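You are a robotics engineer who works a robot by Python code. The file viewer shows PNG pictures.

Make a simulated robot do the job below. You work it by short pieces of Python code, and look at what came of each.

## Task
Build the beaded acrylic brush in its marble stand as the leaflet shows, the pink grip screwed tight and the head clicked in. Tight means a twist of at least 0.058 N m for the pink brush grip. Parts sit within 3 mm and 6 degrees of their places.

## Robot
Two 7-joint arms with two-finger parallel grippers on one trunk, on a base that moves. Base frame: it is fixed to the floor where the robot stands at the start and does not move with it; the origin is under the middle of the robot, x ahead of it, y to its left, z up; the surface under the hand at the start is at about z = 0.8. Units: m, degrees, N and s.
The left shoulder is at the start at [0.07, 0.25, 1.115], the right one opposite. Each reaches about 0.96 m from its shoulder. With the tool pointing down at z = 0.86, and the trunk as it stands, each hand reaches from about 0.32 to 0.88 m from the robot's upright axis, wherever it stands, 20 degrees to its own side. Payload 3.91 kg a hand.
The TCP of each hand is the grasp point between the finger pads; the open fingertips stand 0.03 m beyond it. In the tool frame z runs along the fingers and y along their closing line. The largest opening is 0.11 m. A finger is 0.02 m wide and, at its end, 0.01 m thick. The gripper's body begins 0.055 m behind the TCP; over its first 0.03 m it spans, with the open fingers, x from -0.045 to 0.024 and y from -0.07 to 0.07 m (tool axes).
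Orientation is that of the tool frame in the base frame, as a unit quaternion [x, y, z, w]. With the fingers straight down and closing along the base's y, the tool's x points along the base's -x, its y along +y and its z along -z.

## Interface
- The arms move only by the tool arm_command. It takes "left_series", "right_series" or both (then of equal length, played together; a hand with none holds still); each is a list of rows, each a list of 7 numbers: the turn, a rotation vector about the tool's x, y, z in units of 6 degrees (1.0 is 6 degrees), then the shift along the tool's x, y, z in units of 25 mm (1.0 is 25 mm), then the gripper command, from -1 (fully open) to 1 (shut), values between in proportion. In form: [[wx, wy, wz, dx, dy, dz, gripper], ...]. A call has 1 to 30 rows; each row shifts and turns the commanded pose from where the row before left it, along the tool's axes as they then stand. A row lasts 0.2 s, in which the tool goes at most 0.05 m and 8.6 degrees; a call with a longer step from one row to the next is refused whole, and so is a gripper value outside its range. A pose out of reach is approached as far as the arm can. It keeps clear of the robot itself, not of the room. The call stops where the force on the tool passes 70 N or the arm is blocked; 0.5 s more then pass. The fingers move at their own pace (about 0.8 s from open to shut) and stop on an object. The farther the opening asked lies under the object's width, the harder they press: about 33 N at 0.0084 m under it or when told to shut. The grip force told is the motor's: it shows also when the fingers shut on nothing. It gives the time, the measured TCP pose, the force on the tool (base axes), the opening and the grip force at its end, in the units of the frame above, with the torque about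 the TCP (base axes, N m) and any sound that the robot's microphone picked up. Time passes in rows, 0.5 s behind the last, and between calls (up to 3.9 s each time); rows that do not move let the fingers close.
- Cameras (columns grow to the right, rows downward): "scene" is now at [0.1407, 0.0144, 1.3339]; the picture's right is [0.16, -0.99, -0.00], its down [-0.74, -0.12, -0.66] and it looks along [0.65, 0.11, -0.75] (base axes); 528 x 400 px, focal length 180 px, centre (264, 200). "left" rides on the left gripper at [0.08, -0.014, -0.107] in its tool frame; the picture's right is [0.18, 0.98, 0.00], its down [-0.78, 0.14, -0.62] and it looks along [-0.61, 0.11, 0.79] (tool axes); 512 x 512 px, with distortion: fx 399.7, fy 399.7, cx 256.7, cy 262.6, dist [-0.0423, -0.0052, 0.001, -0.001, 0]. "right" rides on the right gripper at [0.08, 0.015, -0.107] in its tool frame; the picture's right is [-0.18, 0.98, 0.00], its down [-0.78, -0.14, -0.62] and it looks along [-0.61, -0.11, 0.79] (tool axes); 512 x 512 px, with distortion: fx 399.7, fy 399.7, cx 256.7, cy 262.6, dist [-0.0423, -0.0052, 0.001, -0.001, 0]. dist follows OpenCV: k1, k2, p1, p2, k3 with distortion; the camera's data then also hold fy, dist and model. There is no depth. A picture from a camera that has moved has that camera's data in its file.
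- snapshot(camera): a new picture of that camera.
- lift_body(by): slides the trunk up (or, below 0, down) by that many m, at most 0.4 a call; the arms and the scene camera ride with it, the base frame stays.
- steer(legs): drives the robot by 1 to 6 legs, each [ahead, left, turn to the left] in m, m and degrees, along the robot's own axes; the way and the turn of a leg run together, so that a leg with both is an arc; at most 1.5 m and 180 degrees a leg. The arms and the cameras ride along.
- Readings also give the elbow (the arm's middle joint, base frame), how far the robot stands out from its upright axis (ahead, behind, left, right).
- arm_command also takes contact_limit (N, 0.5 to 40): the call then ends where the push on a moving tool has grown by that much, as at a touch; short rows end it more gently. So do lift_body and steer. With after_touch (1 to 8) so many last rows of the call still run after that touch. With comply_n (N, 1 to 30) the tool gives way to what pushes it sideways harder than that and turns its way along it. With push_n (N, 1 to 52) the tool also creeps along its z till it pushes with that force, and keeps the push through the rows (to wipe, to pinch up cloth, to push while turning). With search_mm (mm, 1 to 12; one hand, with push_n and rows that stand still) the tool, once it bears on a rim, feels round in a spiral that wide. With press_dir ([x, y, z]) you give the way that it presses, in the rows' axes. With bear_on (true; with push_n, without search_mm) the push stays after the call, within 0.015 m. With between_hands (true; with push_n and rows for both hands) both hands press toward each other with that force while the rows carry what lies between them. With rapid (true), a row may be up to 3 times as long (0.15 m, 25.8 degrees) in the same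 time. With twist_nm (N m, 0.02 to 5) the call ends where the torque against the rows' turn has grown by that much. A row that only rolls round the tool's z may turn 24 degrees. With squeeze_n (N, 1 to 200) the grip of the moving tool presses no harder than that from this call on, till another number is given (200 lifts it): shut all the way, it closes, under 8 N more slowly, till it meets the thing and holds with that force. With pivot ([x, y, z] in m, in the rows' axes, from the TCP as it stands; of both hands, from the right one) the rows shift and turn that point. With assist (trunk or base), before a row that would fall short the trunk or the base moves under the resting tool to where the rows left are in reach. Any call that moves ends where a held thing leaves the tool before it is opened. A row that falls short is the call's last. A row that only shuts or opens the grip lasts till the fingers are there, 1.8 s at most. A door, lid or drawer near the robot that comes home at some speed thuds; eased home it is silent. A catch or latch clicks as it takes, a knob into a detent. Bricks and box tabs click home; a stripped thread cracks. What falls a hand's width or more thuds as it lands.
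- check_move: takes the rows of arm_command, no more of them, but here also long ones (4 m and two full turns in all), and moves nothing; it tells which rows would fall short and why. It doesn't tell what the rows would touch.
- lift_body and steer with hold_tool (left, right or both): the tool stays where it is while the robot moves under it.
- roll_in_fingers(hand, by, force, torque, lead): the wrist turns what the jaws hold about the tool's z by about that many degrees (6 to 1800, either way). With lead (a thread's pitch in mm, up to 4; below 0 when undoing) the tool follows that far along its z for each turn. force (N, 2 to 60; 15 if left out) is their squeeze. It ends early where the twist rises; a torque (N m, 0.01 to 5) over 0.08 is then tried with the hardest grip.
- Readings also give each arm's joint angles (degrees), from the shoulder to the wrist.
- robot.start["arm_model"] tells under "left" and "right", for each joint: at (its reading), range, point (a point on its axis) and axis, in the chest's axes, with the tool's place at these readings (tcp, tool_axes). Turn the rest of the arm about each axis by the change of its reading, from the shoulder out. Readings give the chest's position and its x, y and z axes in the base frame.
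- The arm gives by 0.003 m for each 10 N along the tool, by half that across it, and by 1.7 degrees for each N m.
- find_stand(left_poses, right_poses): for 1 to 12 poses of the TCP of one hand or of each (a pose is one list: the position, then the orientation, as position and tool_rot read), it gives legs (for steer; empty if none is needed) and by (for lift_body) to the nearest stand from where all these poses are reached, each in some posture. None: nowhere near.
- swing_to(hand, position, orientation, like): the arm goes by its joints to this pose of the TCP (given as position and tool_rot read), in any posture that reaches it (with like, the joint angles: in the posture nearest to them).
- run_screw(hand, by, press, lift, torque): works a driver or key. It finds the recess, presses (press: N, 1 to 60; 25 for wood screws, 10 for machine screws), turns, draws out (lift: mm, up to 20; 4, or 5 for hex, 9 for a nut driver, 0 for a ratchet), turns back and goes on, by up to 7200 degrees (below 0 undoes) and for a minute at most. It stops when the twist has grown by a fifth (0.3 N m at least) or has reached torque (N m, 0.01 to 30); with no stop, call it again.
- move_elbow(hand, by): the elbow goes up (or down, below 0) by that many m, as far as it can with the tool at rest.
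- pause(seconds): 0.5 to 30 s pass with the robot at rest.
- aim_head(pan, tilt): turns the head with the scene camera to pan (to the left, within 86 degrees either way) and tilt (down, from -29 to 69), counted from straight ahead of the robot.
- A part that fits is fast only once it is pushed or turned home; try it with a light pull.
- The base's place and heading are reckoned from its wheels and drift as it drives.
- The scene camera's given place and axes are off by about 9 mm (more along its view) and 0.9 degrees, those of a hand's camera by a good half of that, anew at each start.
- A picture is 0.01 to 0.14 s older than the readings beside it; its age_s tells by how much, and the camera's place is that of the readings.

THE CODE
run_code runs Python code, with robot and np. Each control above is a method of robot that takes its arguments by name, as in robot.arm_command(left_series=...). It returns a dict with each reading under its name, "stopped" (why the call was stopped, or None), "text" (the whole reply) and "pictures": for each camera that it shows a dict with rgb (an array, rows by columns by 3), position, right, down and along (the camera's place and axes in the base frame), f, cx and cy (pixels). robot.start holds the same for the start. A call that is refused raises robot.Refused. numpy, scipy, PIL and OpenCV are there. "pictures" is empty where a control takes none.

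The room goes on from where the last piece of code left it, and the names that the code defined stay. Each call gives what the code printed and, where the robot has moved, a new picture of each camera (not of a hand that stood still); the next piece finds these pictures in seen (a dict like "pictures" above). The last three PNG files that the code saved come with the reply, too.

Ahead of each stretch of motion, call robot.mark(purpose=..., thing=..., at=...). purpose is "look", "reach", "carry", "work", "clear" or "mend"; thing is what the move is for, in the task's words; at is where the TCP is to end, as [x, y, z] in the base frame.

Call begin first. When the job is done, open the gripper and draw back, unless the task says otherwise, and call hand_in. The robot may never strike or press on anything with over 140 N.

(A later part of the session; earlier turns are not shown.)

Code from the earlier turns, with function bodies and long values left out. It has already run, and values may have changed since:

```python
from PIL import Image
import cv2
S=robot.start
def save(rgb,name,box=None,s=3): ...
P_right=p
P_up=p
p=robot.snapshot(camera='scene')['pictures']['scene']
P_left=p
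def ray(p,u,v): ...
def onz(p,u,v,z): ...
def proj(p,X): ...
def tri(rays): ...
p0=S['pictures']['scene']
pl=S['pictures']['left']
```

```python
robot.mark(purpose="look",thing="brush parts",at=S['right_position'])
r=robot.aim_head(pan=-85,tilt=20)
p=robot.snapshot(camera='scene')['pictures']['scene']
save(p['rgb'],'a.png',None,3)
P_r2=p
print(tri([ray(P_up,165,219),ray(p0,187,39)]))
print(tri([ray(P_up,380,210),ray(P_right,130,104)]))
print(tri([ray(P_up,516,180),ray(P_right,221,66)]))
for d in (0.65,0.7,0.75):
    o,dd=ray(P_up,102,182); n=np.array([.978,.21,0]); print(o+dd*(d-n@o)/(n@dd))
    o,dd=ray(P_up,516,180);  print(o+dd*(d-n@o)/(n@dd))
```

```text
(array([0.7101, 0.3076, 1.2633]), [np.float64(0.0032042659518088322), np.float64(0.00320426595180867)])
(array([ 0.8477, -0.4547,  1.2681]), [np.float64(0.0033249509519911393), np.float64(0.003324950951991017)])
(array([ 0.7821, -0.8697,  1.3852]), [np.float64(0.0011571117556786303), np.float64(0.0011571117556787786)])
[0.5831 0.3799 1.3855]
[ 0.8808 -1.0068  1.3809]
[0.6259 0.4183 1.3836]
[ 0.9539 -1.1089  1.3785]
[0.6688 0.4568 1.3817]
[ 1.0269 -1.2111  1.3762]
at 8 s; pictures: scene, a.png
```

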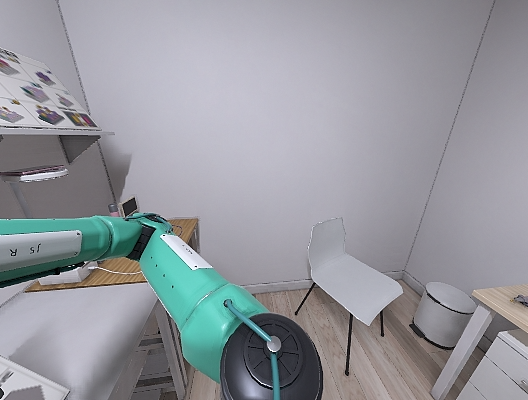

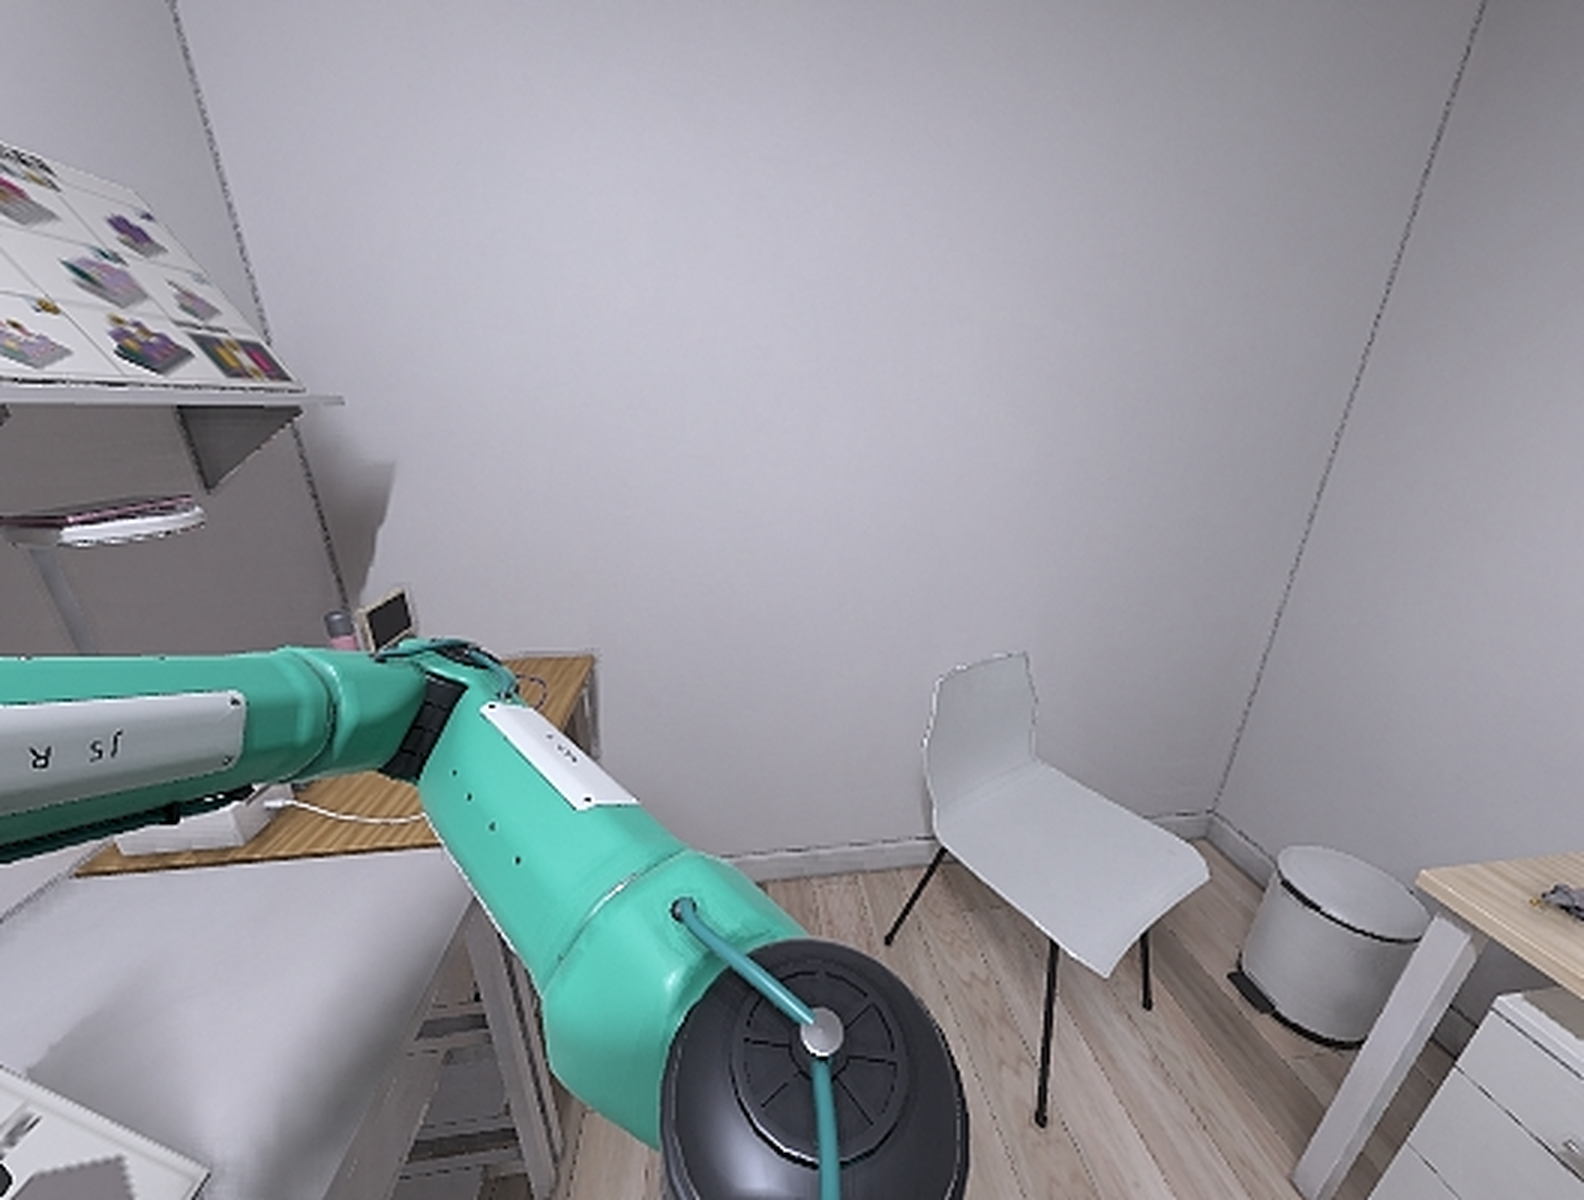

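```python
save(P_r2['rgb'],'a.png',(440,260,528,340),10)
n=np.array([.978,.21,0]); t=np.array([-.21,.978,0])
def room(X): return np.array([X@n,X@t,X[2]])
for nm,pp,u,v,z in [('desk corner',P_r2,473,291,0.75),('desk leg',P_r2,437,399,0),('room corner',P_r2,404,278,0),('chair leg',P_r2,347,374,0),('chair leg',P_r2,297,314,0),('chair',P_r2,383,336,0),('bin',P_r2,430,345,0),('thing',P_r2,520,300,0.75),('left corner',P_left,274,238,0),('drawers',P_left,42,306,0),('drawers2',P_left,0,362,0),('woodtab',P_r2,198,218,0.8)]:
    X=onz(pp,u,v,z); print(nm,X,room(X))
```

```text
desk corner [-0.7869 -0.7808  0.75  ] [-0.9335 -0.5984  0.75  ]
desk leg [-0.8522 -0.7531  0.    ] [-0.9916 -0.5576  0.    ]
room corner [-1.2481 -1.6963  0.    ] [-1.5769 -1.3969  0.    ]
chair leg [-0.3893 -0.8226  0.    ] [-0.5535 -0.7227  0.    ]
chair leg [-0.1148 -1.193   0.    ] [-0.3628 -1.1426  0.    ]
chair [-0.7291 -1.0773  0.    ] [-0.9393 -0.9005  0.    ]
bin [-1.0266 -1.0446  0.    ] [-1.2234 -0.806   0.    ]
thing [-0.9345 -0.7493  0.75  ] [-1.0712 -0.5365  0.75  ]
left corner [0.5134 1.88   0.    ] [0.8969 1.7309 0.    ]
drawers [-1.5189  1.3499  0.    ] [-1.202   1.6392  0.    ]
drawers2 [-1.4384  0.967   0.    ] [-1.2037  1.2478  0.    ]
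woodtab [ 0.6605 -1.2661  0.8   ] [ 0.3801 -1.377   0.8   ]
at 8 s; pictures: a.png
```

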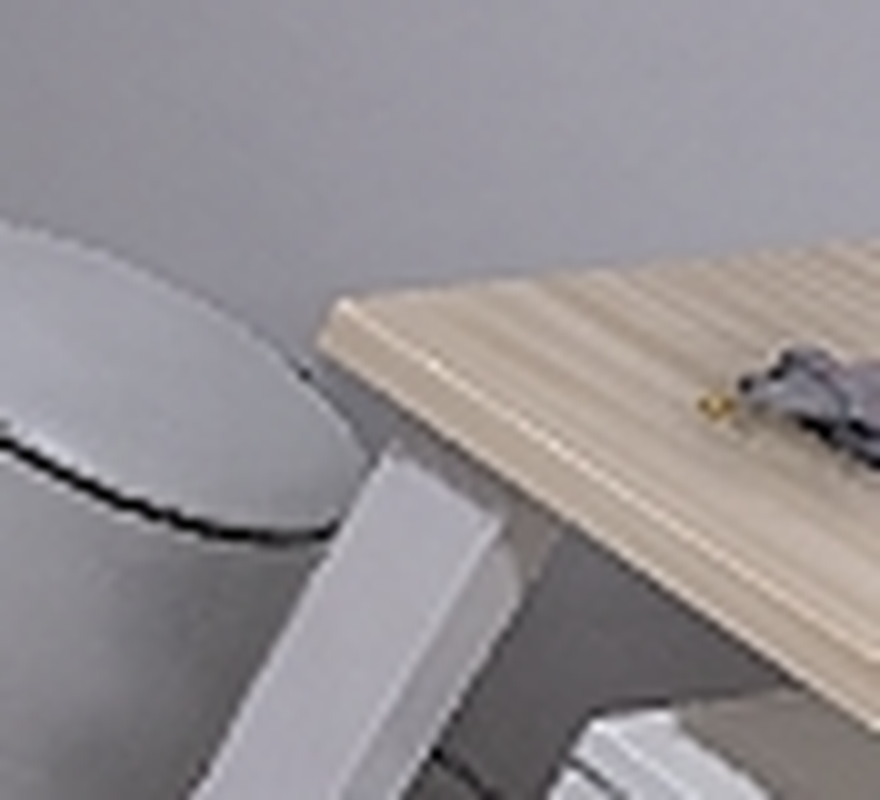

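```python
def rectify(p,O,U,V,W,H,sc):
    # plane point = O+u*U+v*V
    uu,vv=np.meshgrid(np.arange(int(W*sc))/sc,np.arange(int(H*sc))/sc)
    X=O+uu.reshape(-1,1)*U+vv.reshape(-1,1)*V
    q=proj(p,X).astype(np.float32).reshape(uu.shape+(2,))
    return cv2.remap(np.ascontiguousarray(p['rgb']).astype(np.uint8),q[...,0],q[...,1],cv2.INTER_CUBIC)
TL=np.array([0.5094,0.084,1.1195]);BL=np.array([0.4488,0.0676,0.8]);BR=np.array([0.5364,-0.3522,0.8])
U=(BR-BL)/np.linalg.norm(BR-BL);V=(BL-TL)/np.linalg.norm(BL-TL)
O=TL-0.02*U-0.02*V
Image.fromarray(rectify(P_right,O,U,V,0.48,0.37,3000)).save('a.png')
Image.fromarray(rectify(P_up,O,U,V,0.48,0.37,3000)).save('b.png')
Image.fromarray(rectify(S['pictures']['right'],O,U,V,0.48,0.37,3000)).save('c.png')
```

```text
at 8 s; pictures: a.png, b.png, c.png
```

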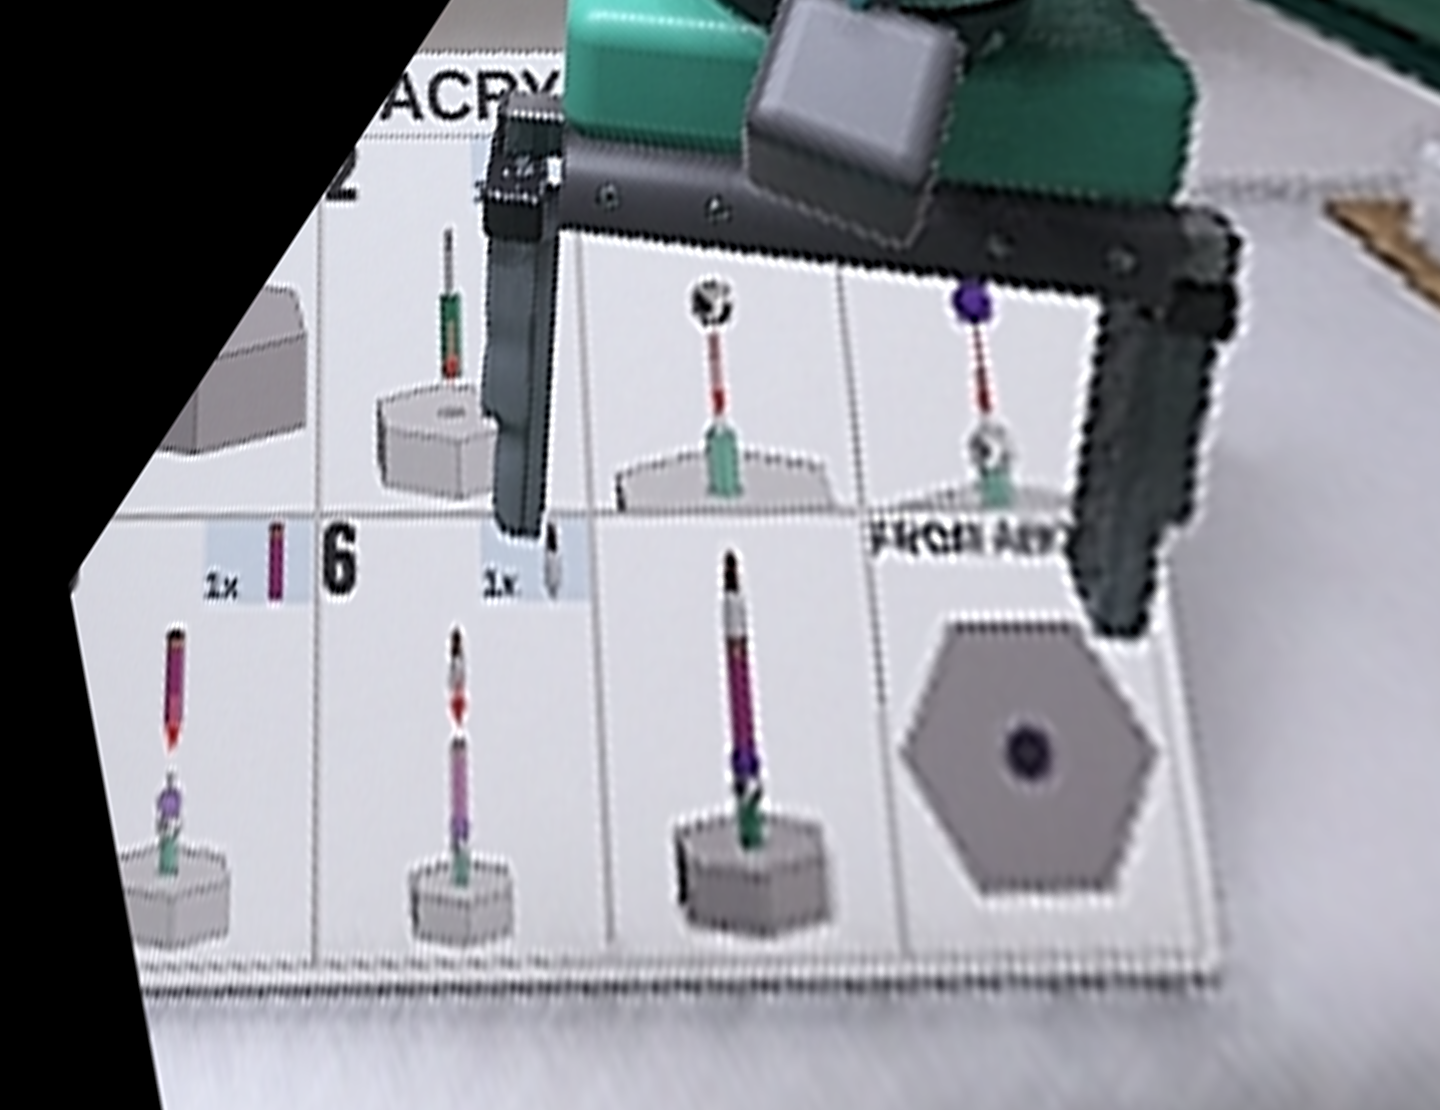

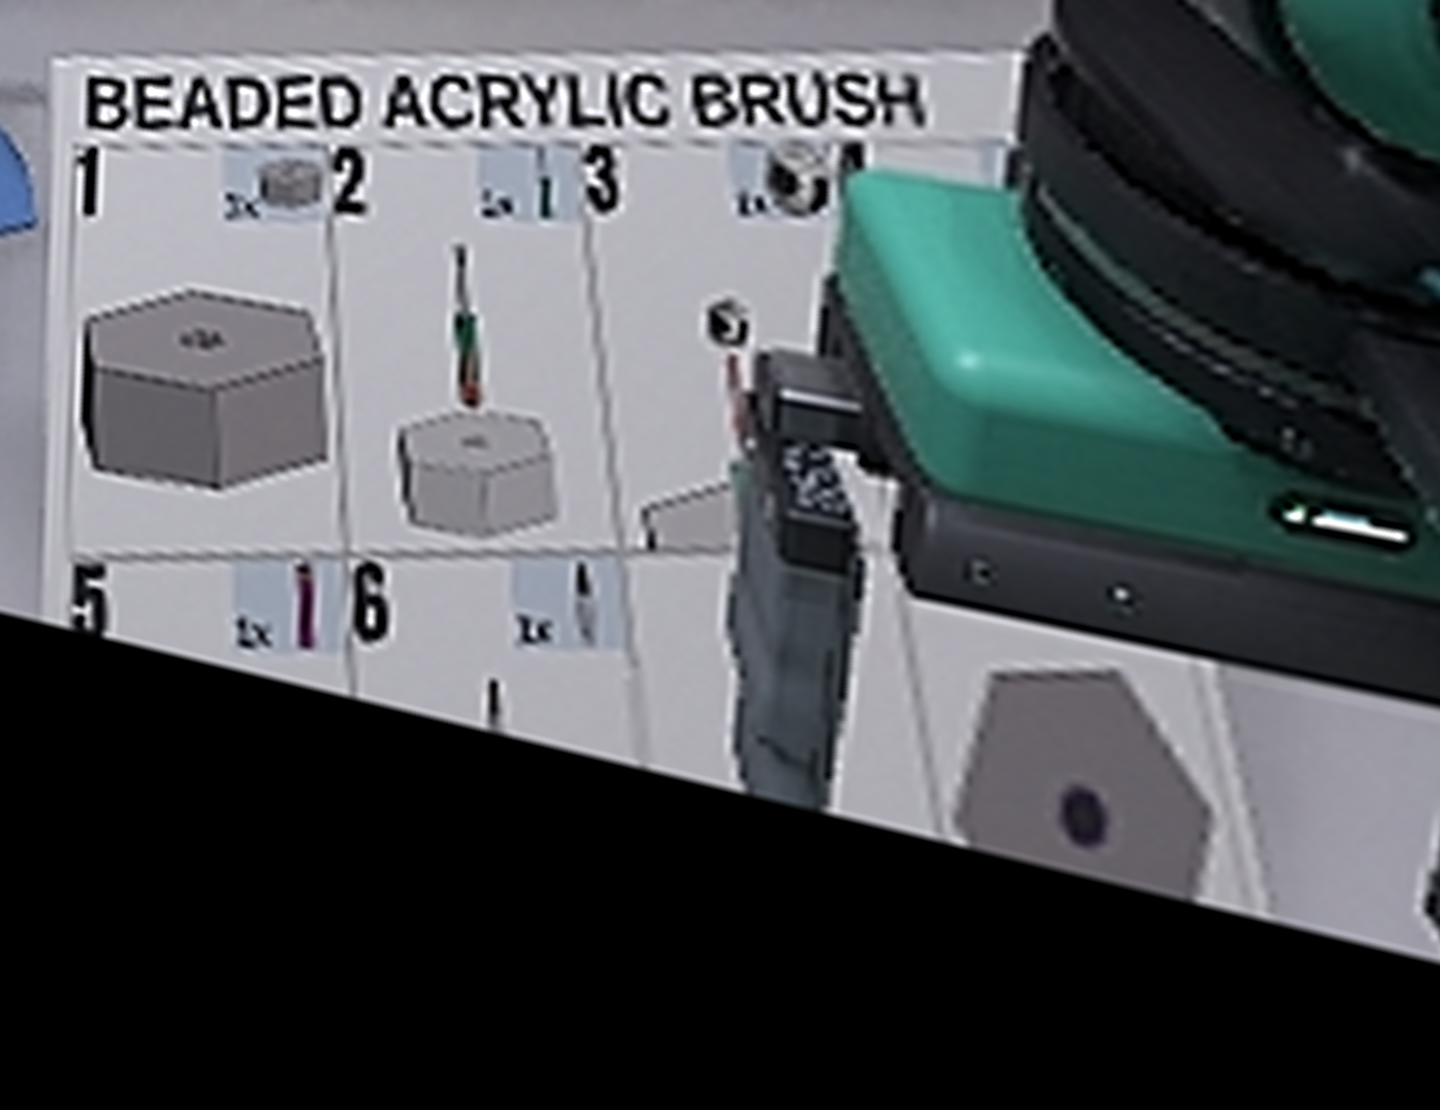

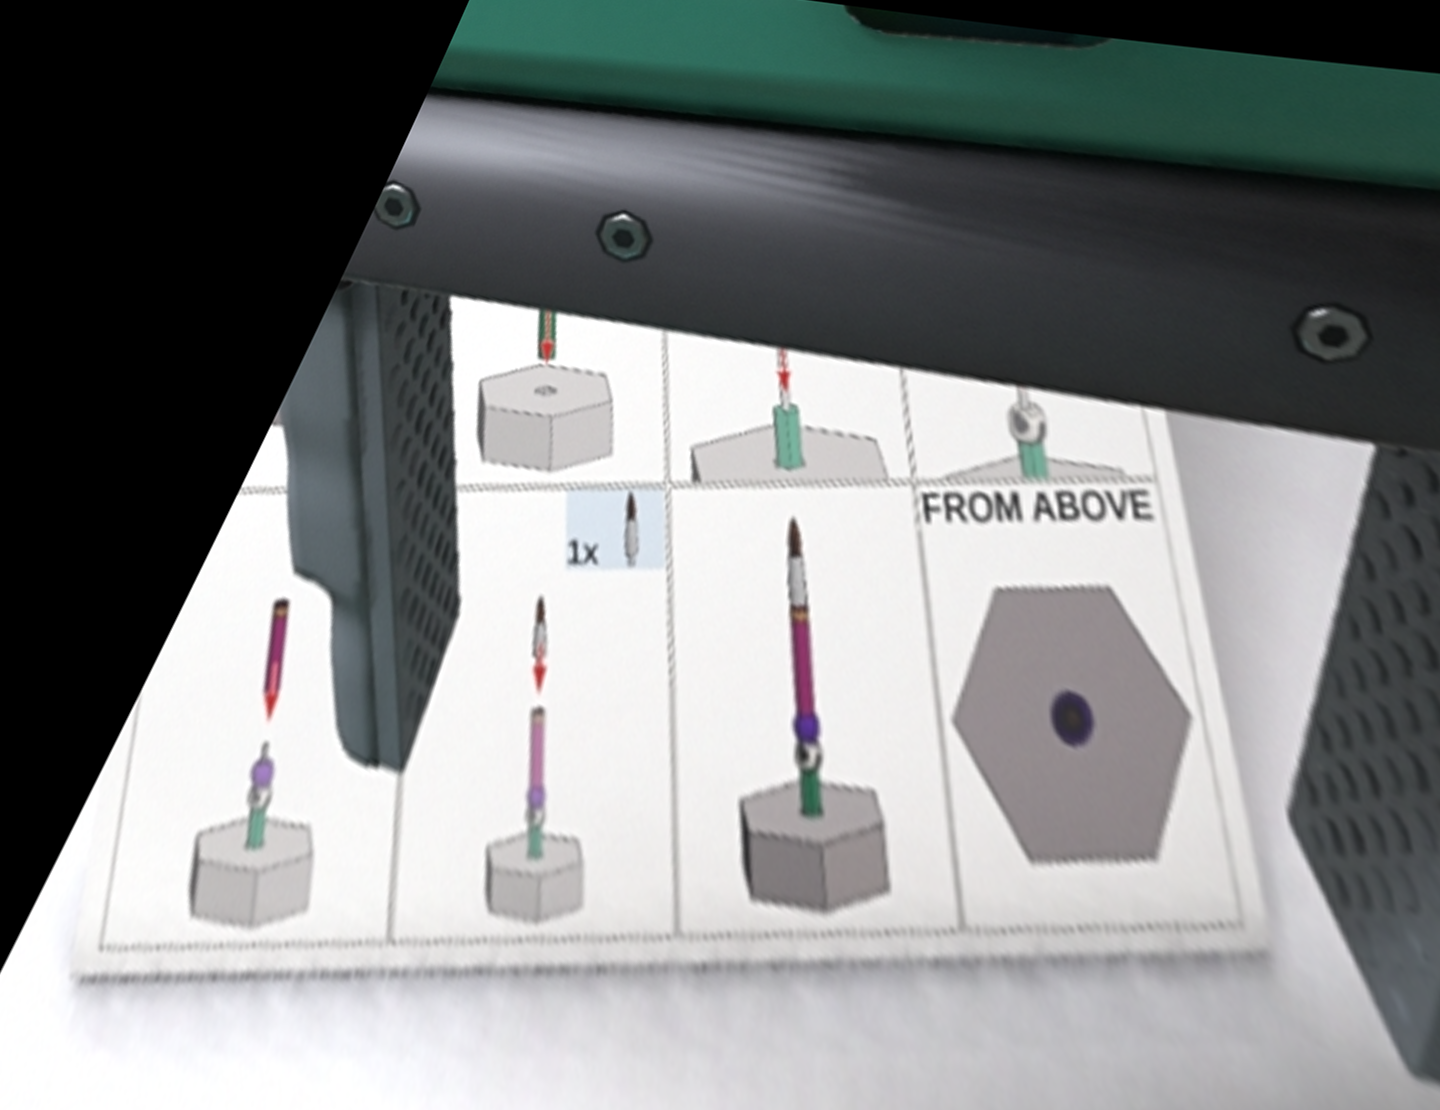

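```python
pr=S['pictures']['right']
a=tri([ray(pr,182.5,253.5),ray(p0,373,213)]);b=tri([ray(pr,389,290),ray(p0,314,183.5)]);c=tri([ray(pr,137,221),ray(p0,387,230)]);d=tri([ray(pr,486,90),ray(p0,263,235)])
for x in (a,b,c,d):print(x,room(x[0]))
nn=np.cross(c[0]-d[0],b[0]-d[0]);nn/=np.linalg.norm(nn);print(nn)
o,dd=ray(p0,260.5,139);X=o+dd*((d[0]-o)@nn)/(dd@nn);print(X,room(X))
```

```text
(array([ 0.547 , -0.2698,  0.8785]), [np.float64(0.008657049630395644), np.float64(0.008657049630395519)]) [ 0.4783 -0.3788  0.8785]
(array([ 0.5564, -0.0697,  0.9676]), [np.float64(0.006244709281276214), np.float64(0.006244709281276148)]) [ 0.5295 -0.185   0.9676]
(array([ 0.5322, -0.3345,  0.8176]), [np.float64(0.010277818243830759), np.float64(0.010277818243830431)]) [ 0.4502 -0.4389  0.8176]
(array([0.4553, 0.0706, 0.8   ]), [np.float64(0.00626168539039784), np.float64(0.006261685390397935)]) [ 0.4601 -0.0265  0.8   ]
[-0.8975 -0.1522  0.4138]
[0.5795 0.0948 1.0781] [ 0.5866 -0.029   1.0781]
at 8 s; pictures: none, as the robot has not moved
```

```python
robot.mark(purpose="look",thing="brush parts on the other desk",at=[-0.2,-0.42,1.12])
r=robot.steer(legs=[[-0.22,0,0],[0,0,-75]])
print(r['text'])
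p=robot.snapshot(camera='scene')['pictures']['scene']
save(p['rgb'],'a.png',None,3)
P_b=p
```

```text
clock: 13.2
left_position: [0.1908, -0.4354, 1.1022]
left_tool_rot: [0.614, 0.789, 0.0, -0.001]
left_wrist_force: [0.5, -1.0, -0.1]
left_moment: [0.03, 0.0, 0.0]
left_finger_gap: 0.1101
left_grip_force: 0.0
left_joint angles: [92.2, 53.5, -64.6, 108.1, 100.4, -115.3, 57.3]
left_elbow: [0.4025, -0.1749, 1.1356]
right_position: [-0.2716, -0.4204, 1.1216]
right_tool_rot: [0.615, 0.789, 0.0, -0.001]
right_wrist_force: [-0.4, -0.9, 0.1]
right_moment: [0.02, -0.02, -0.03]
right_finger_gap: 0.1099
right_grip_force: 0.1
right_joint angles: [94.2, 38.8, -58.3, 125.7, -65.7, 115.1, -86.8]
right_elbow: [-0.5955, -0.4977, 1.1491]
trunk travel left (down, up): [-0.55, 0.39]
robot x, y, heading: [-0.2232, 0.0009, -75.9]
stands out: [0.579, 0.29, 0.644, 0.57]
chest position: [-0.2184, -0.0026, 1.1145]
chest axes: [[0.2454, -0.9694, -0.0036], [0.9694, 0.2454, -0.0002], [0.0011, -0.0035, 1.0]]
head pan, tilt: [-84.9, 19.9]
at 13 s; pictures: scene, right, left, a.png
```

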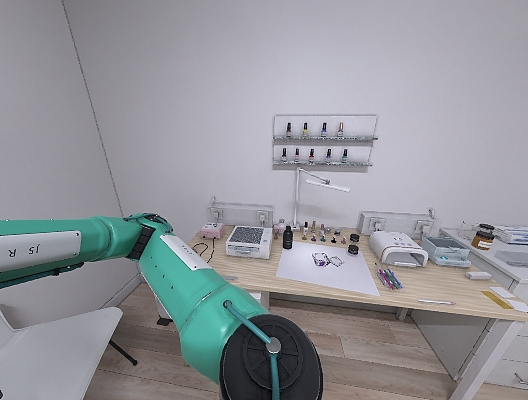

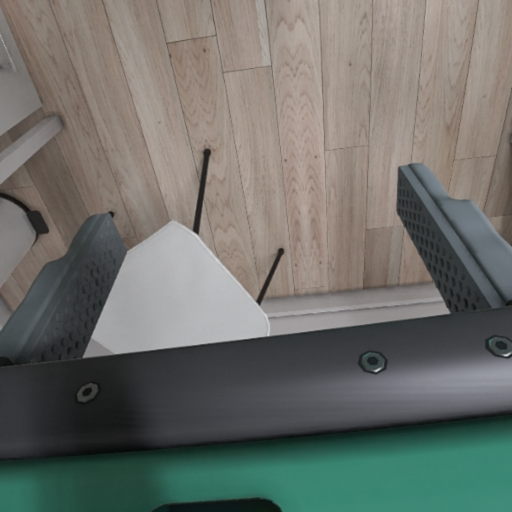

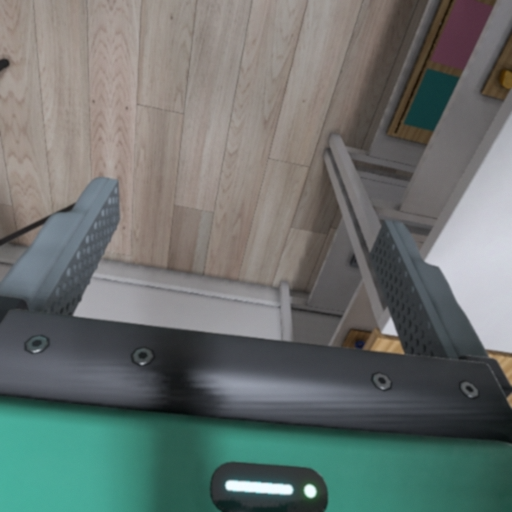

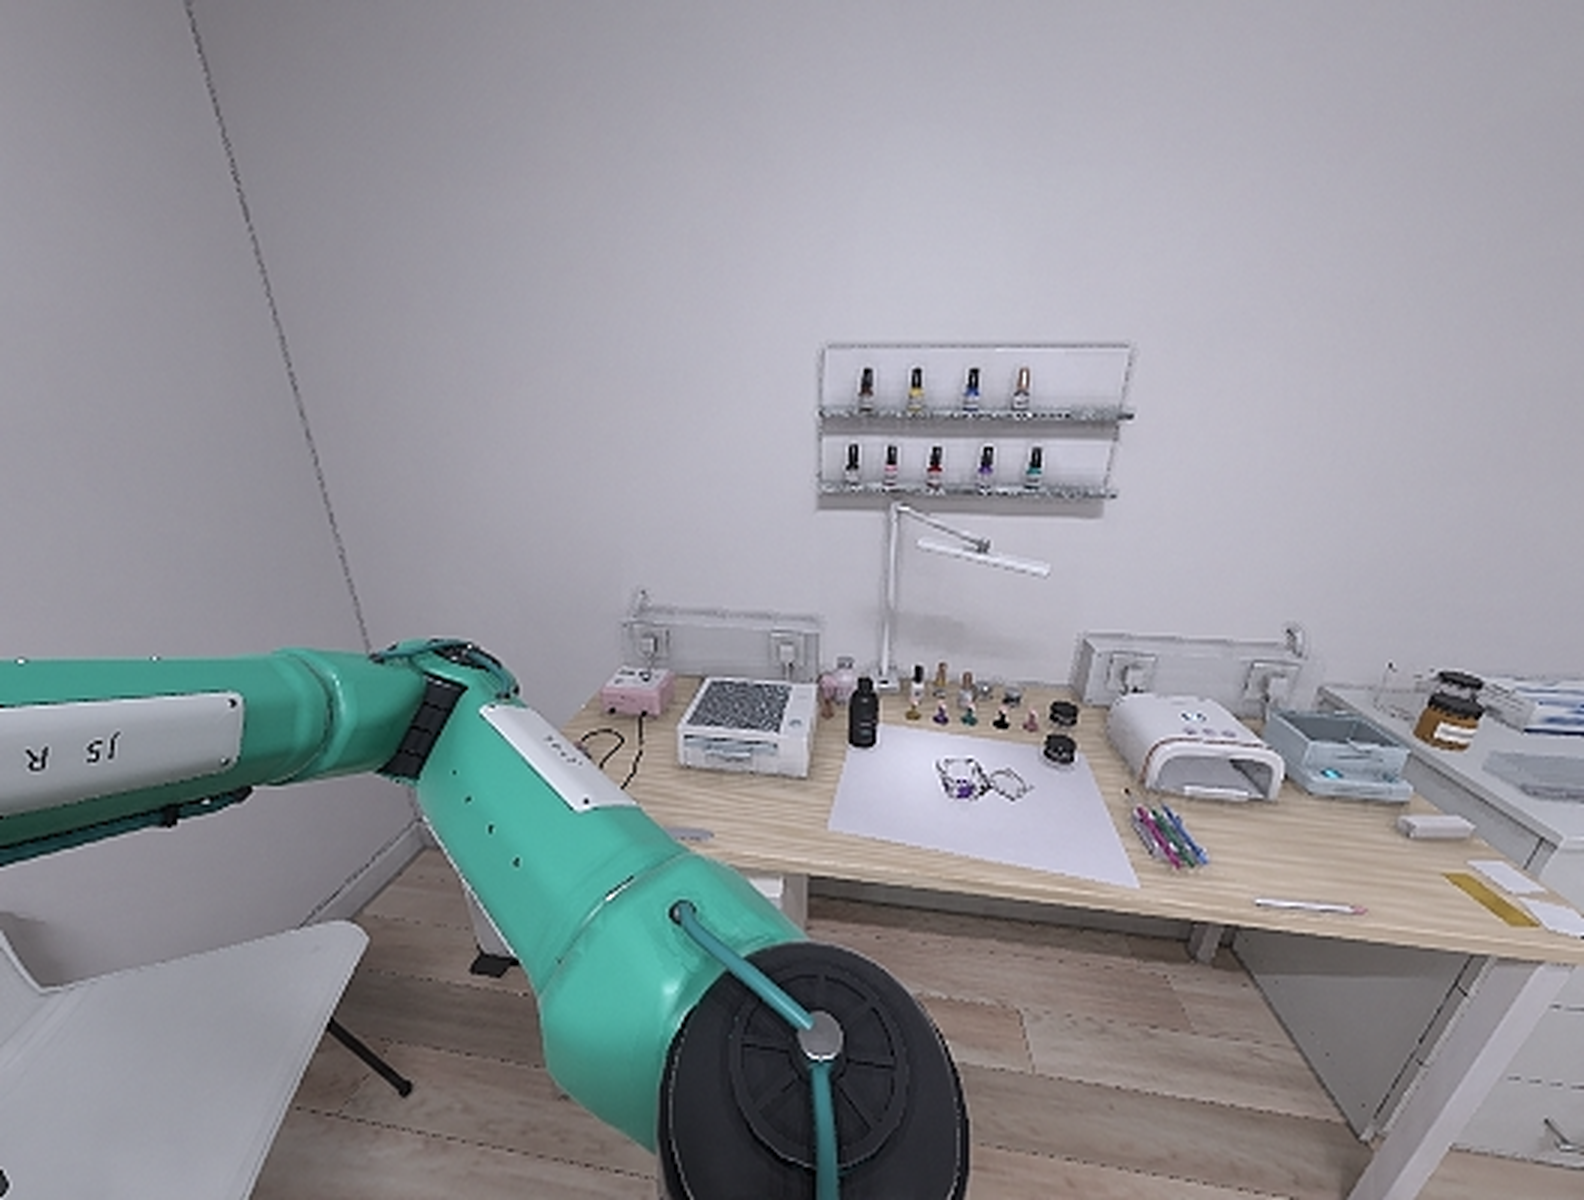

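```python
save(P_b['rgb'],'a.png',(265,205,425,305),9)
save(seen['left']['rgb'],'b.png',(312,0,512,400),3)
L_b=seen['left']
```

```text
at 13 s; pictures: a.png, b.png
```

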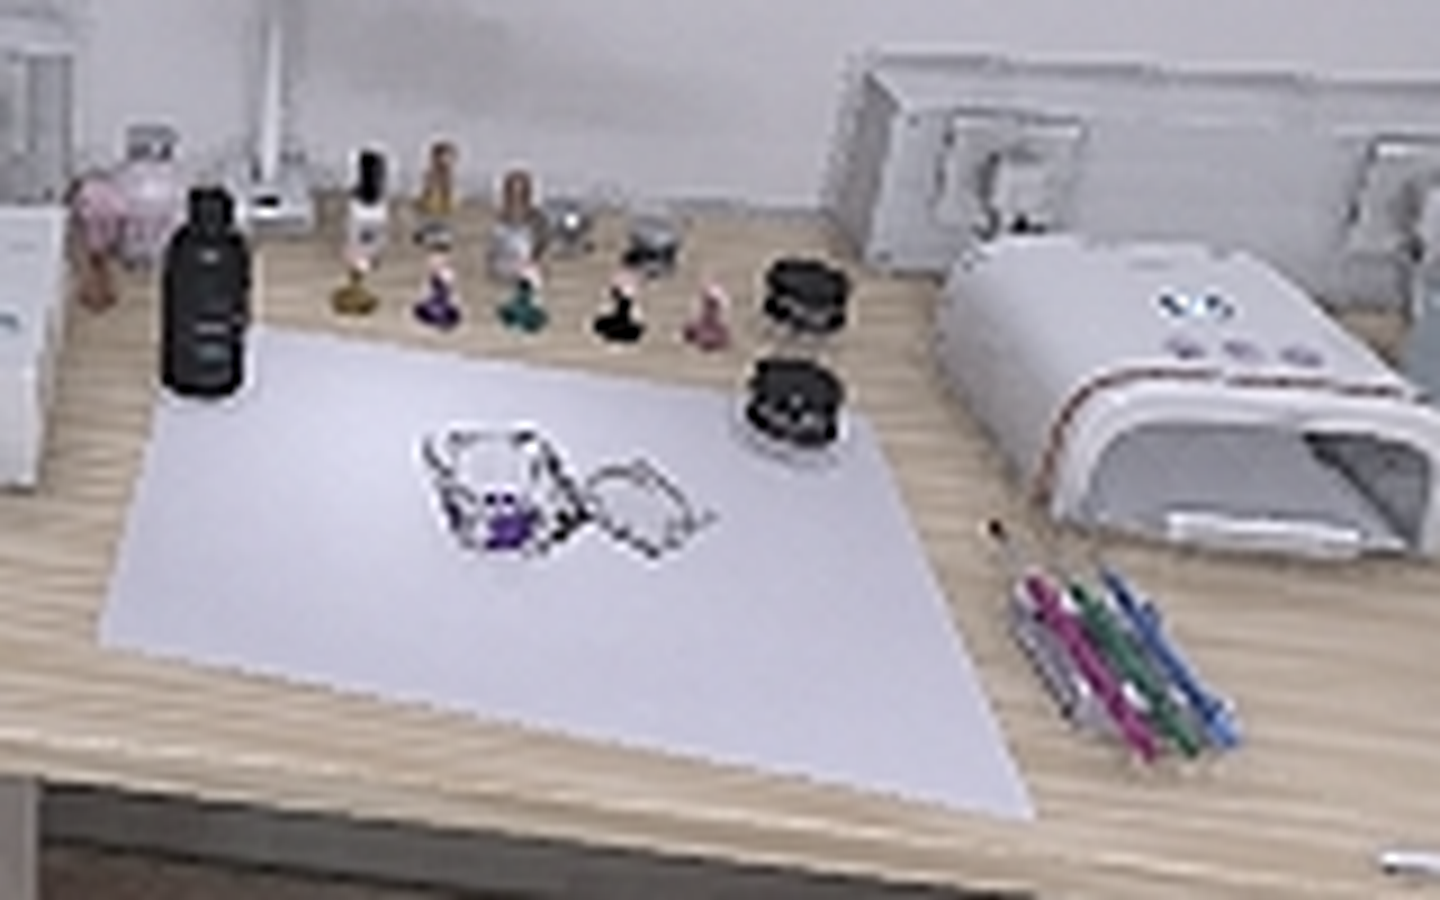

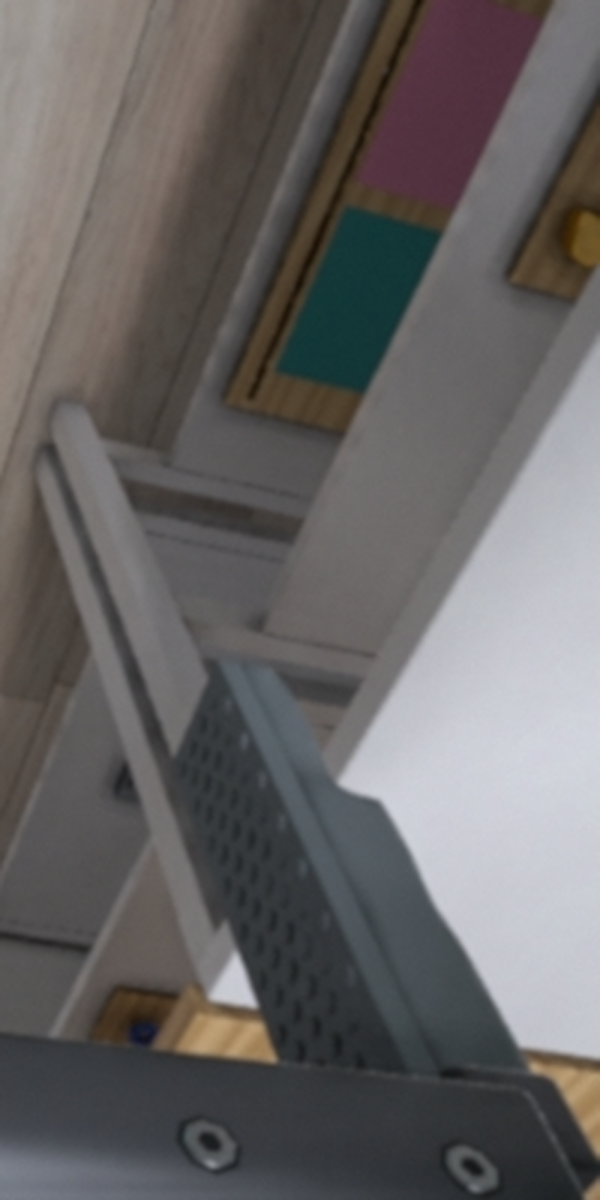

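```python
robot.mark(purpose="look",thing="brush parts under the work table",at=[-0.27,-0.42,1.12])
r=robot.aim_head(pan=75,tilt=40)
p=robot.snapshot(camera='scene')['pictures']['scene']
save(p['rgb'],'a.png',None,3)
P_c=p
```

```text
at 16 s; pictures: scene, a.png
```

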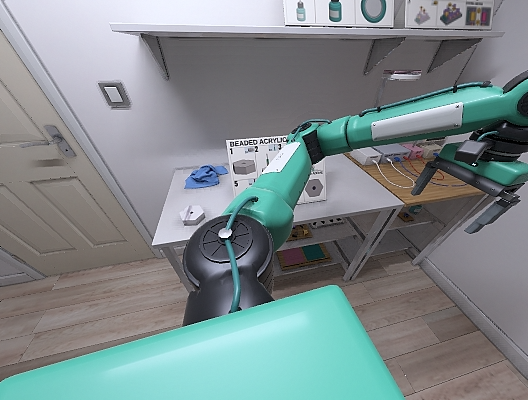

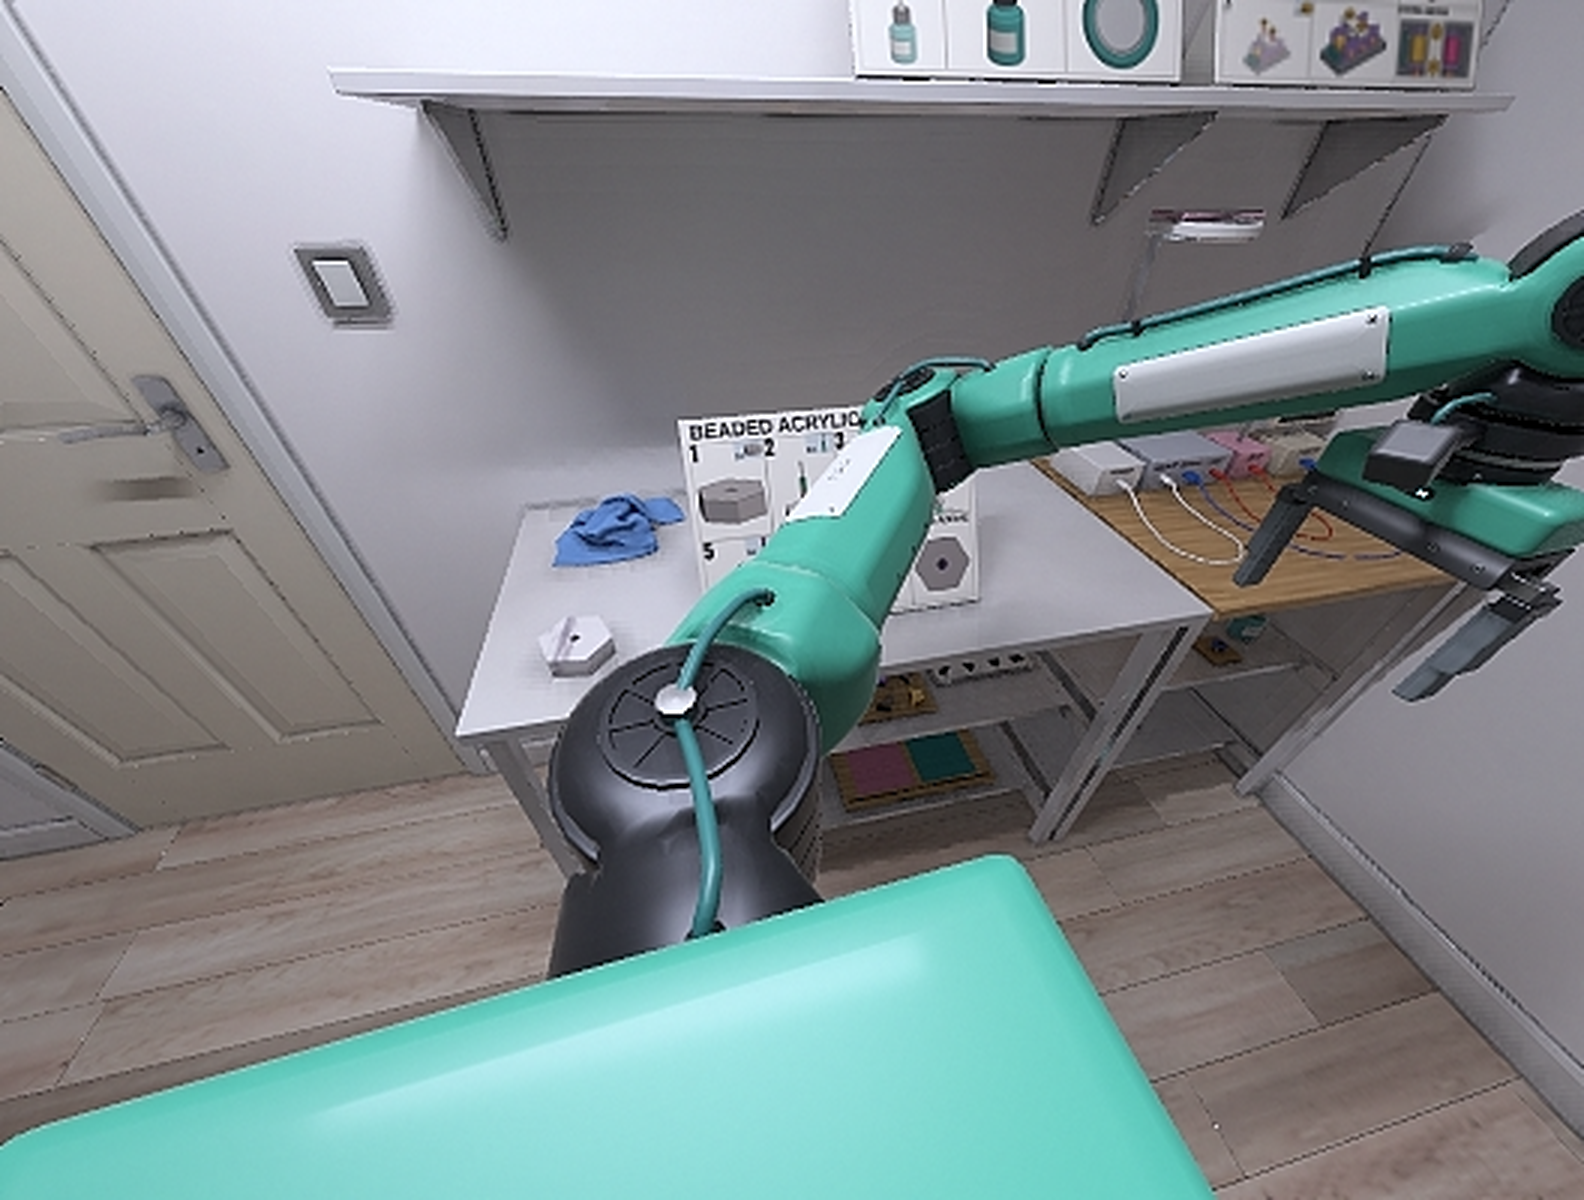

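```python
robot.mark(purpose="look",thing="brush parts under the work table",at=[0.1,0.35,1.1])
r=robot.steer(legs=[[-0.08,-0.08,88]])
print(r['text'])
r=robot.aim_head(pan=0,tilt=45)
p=robot.snapshot(camera='scene')['pictures']['scene']
save(p['rgb'],'a.png',None,3)
save(p['rgb'],'b.png',(160,170,400,300),6)
P_d=p
```

```text
clock: 20.3
left_position: [0.1152, 0.39, 1.1017]
left_tool_rot: [-0.129, 0.992, 0.0, -0.001]
left_wrist_force: [-0.1, 0.6, -0.4]
left_moment: [-0.02, 0.0, 0.01]
left_finger_gap: 0.1101
left_grip_force: 0.1
left_joint angles: [92.2, 53.5, -64.6, 108.1, 100.4, -115.2, 57.2]
left_elbow: [-0.1495, 0.5971, 1.1335]
right_position: [0.1052, -0.0734, 1.1205]
right_tool_rot: [-0.129, 0.992, -0.001, -0.001]
right_wrist_force: [-0.5, 0.0, 0.6]
right_moment: [0.0, 0.0, 0.01]
right_finger_gap: 0.1099
right_grip_force: 0.0
right_joint angles: [94.2, 38.8, -58.3, 125.6, -65.7, 115.2, -86.8]
right_elbow: [0.1861, -0.3957, 1.1505]
trunk travel left (down, up): [-0.55, 0.39]
robot x, y, heading: [-0.3149, -0.0228, 14.9]
stands out: [0.58, 0.29, 0.644, 0.569]
chest position: [-0.3108, -0.0232, 1.1139]
chest axes: [[0.9663, 0.2573, -0.0039], [-0.2573, 0.9663, -0.0006], [0.0036, 0.0016, 1.0]]
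head pan, tilt: [75.0, 40.1]
at 22 s; pictures: scene, right, left, a.png, b.png
```

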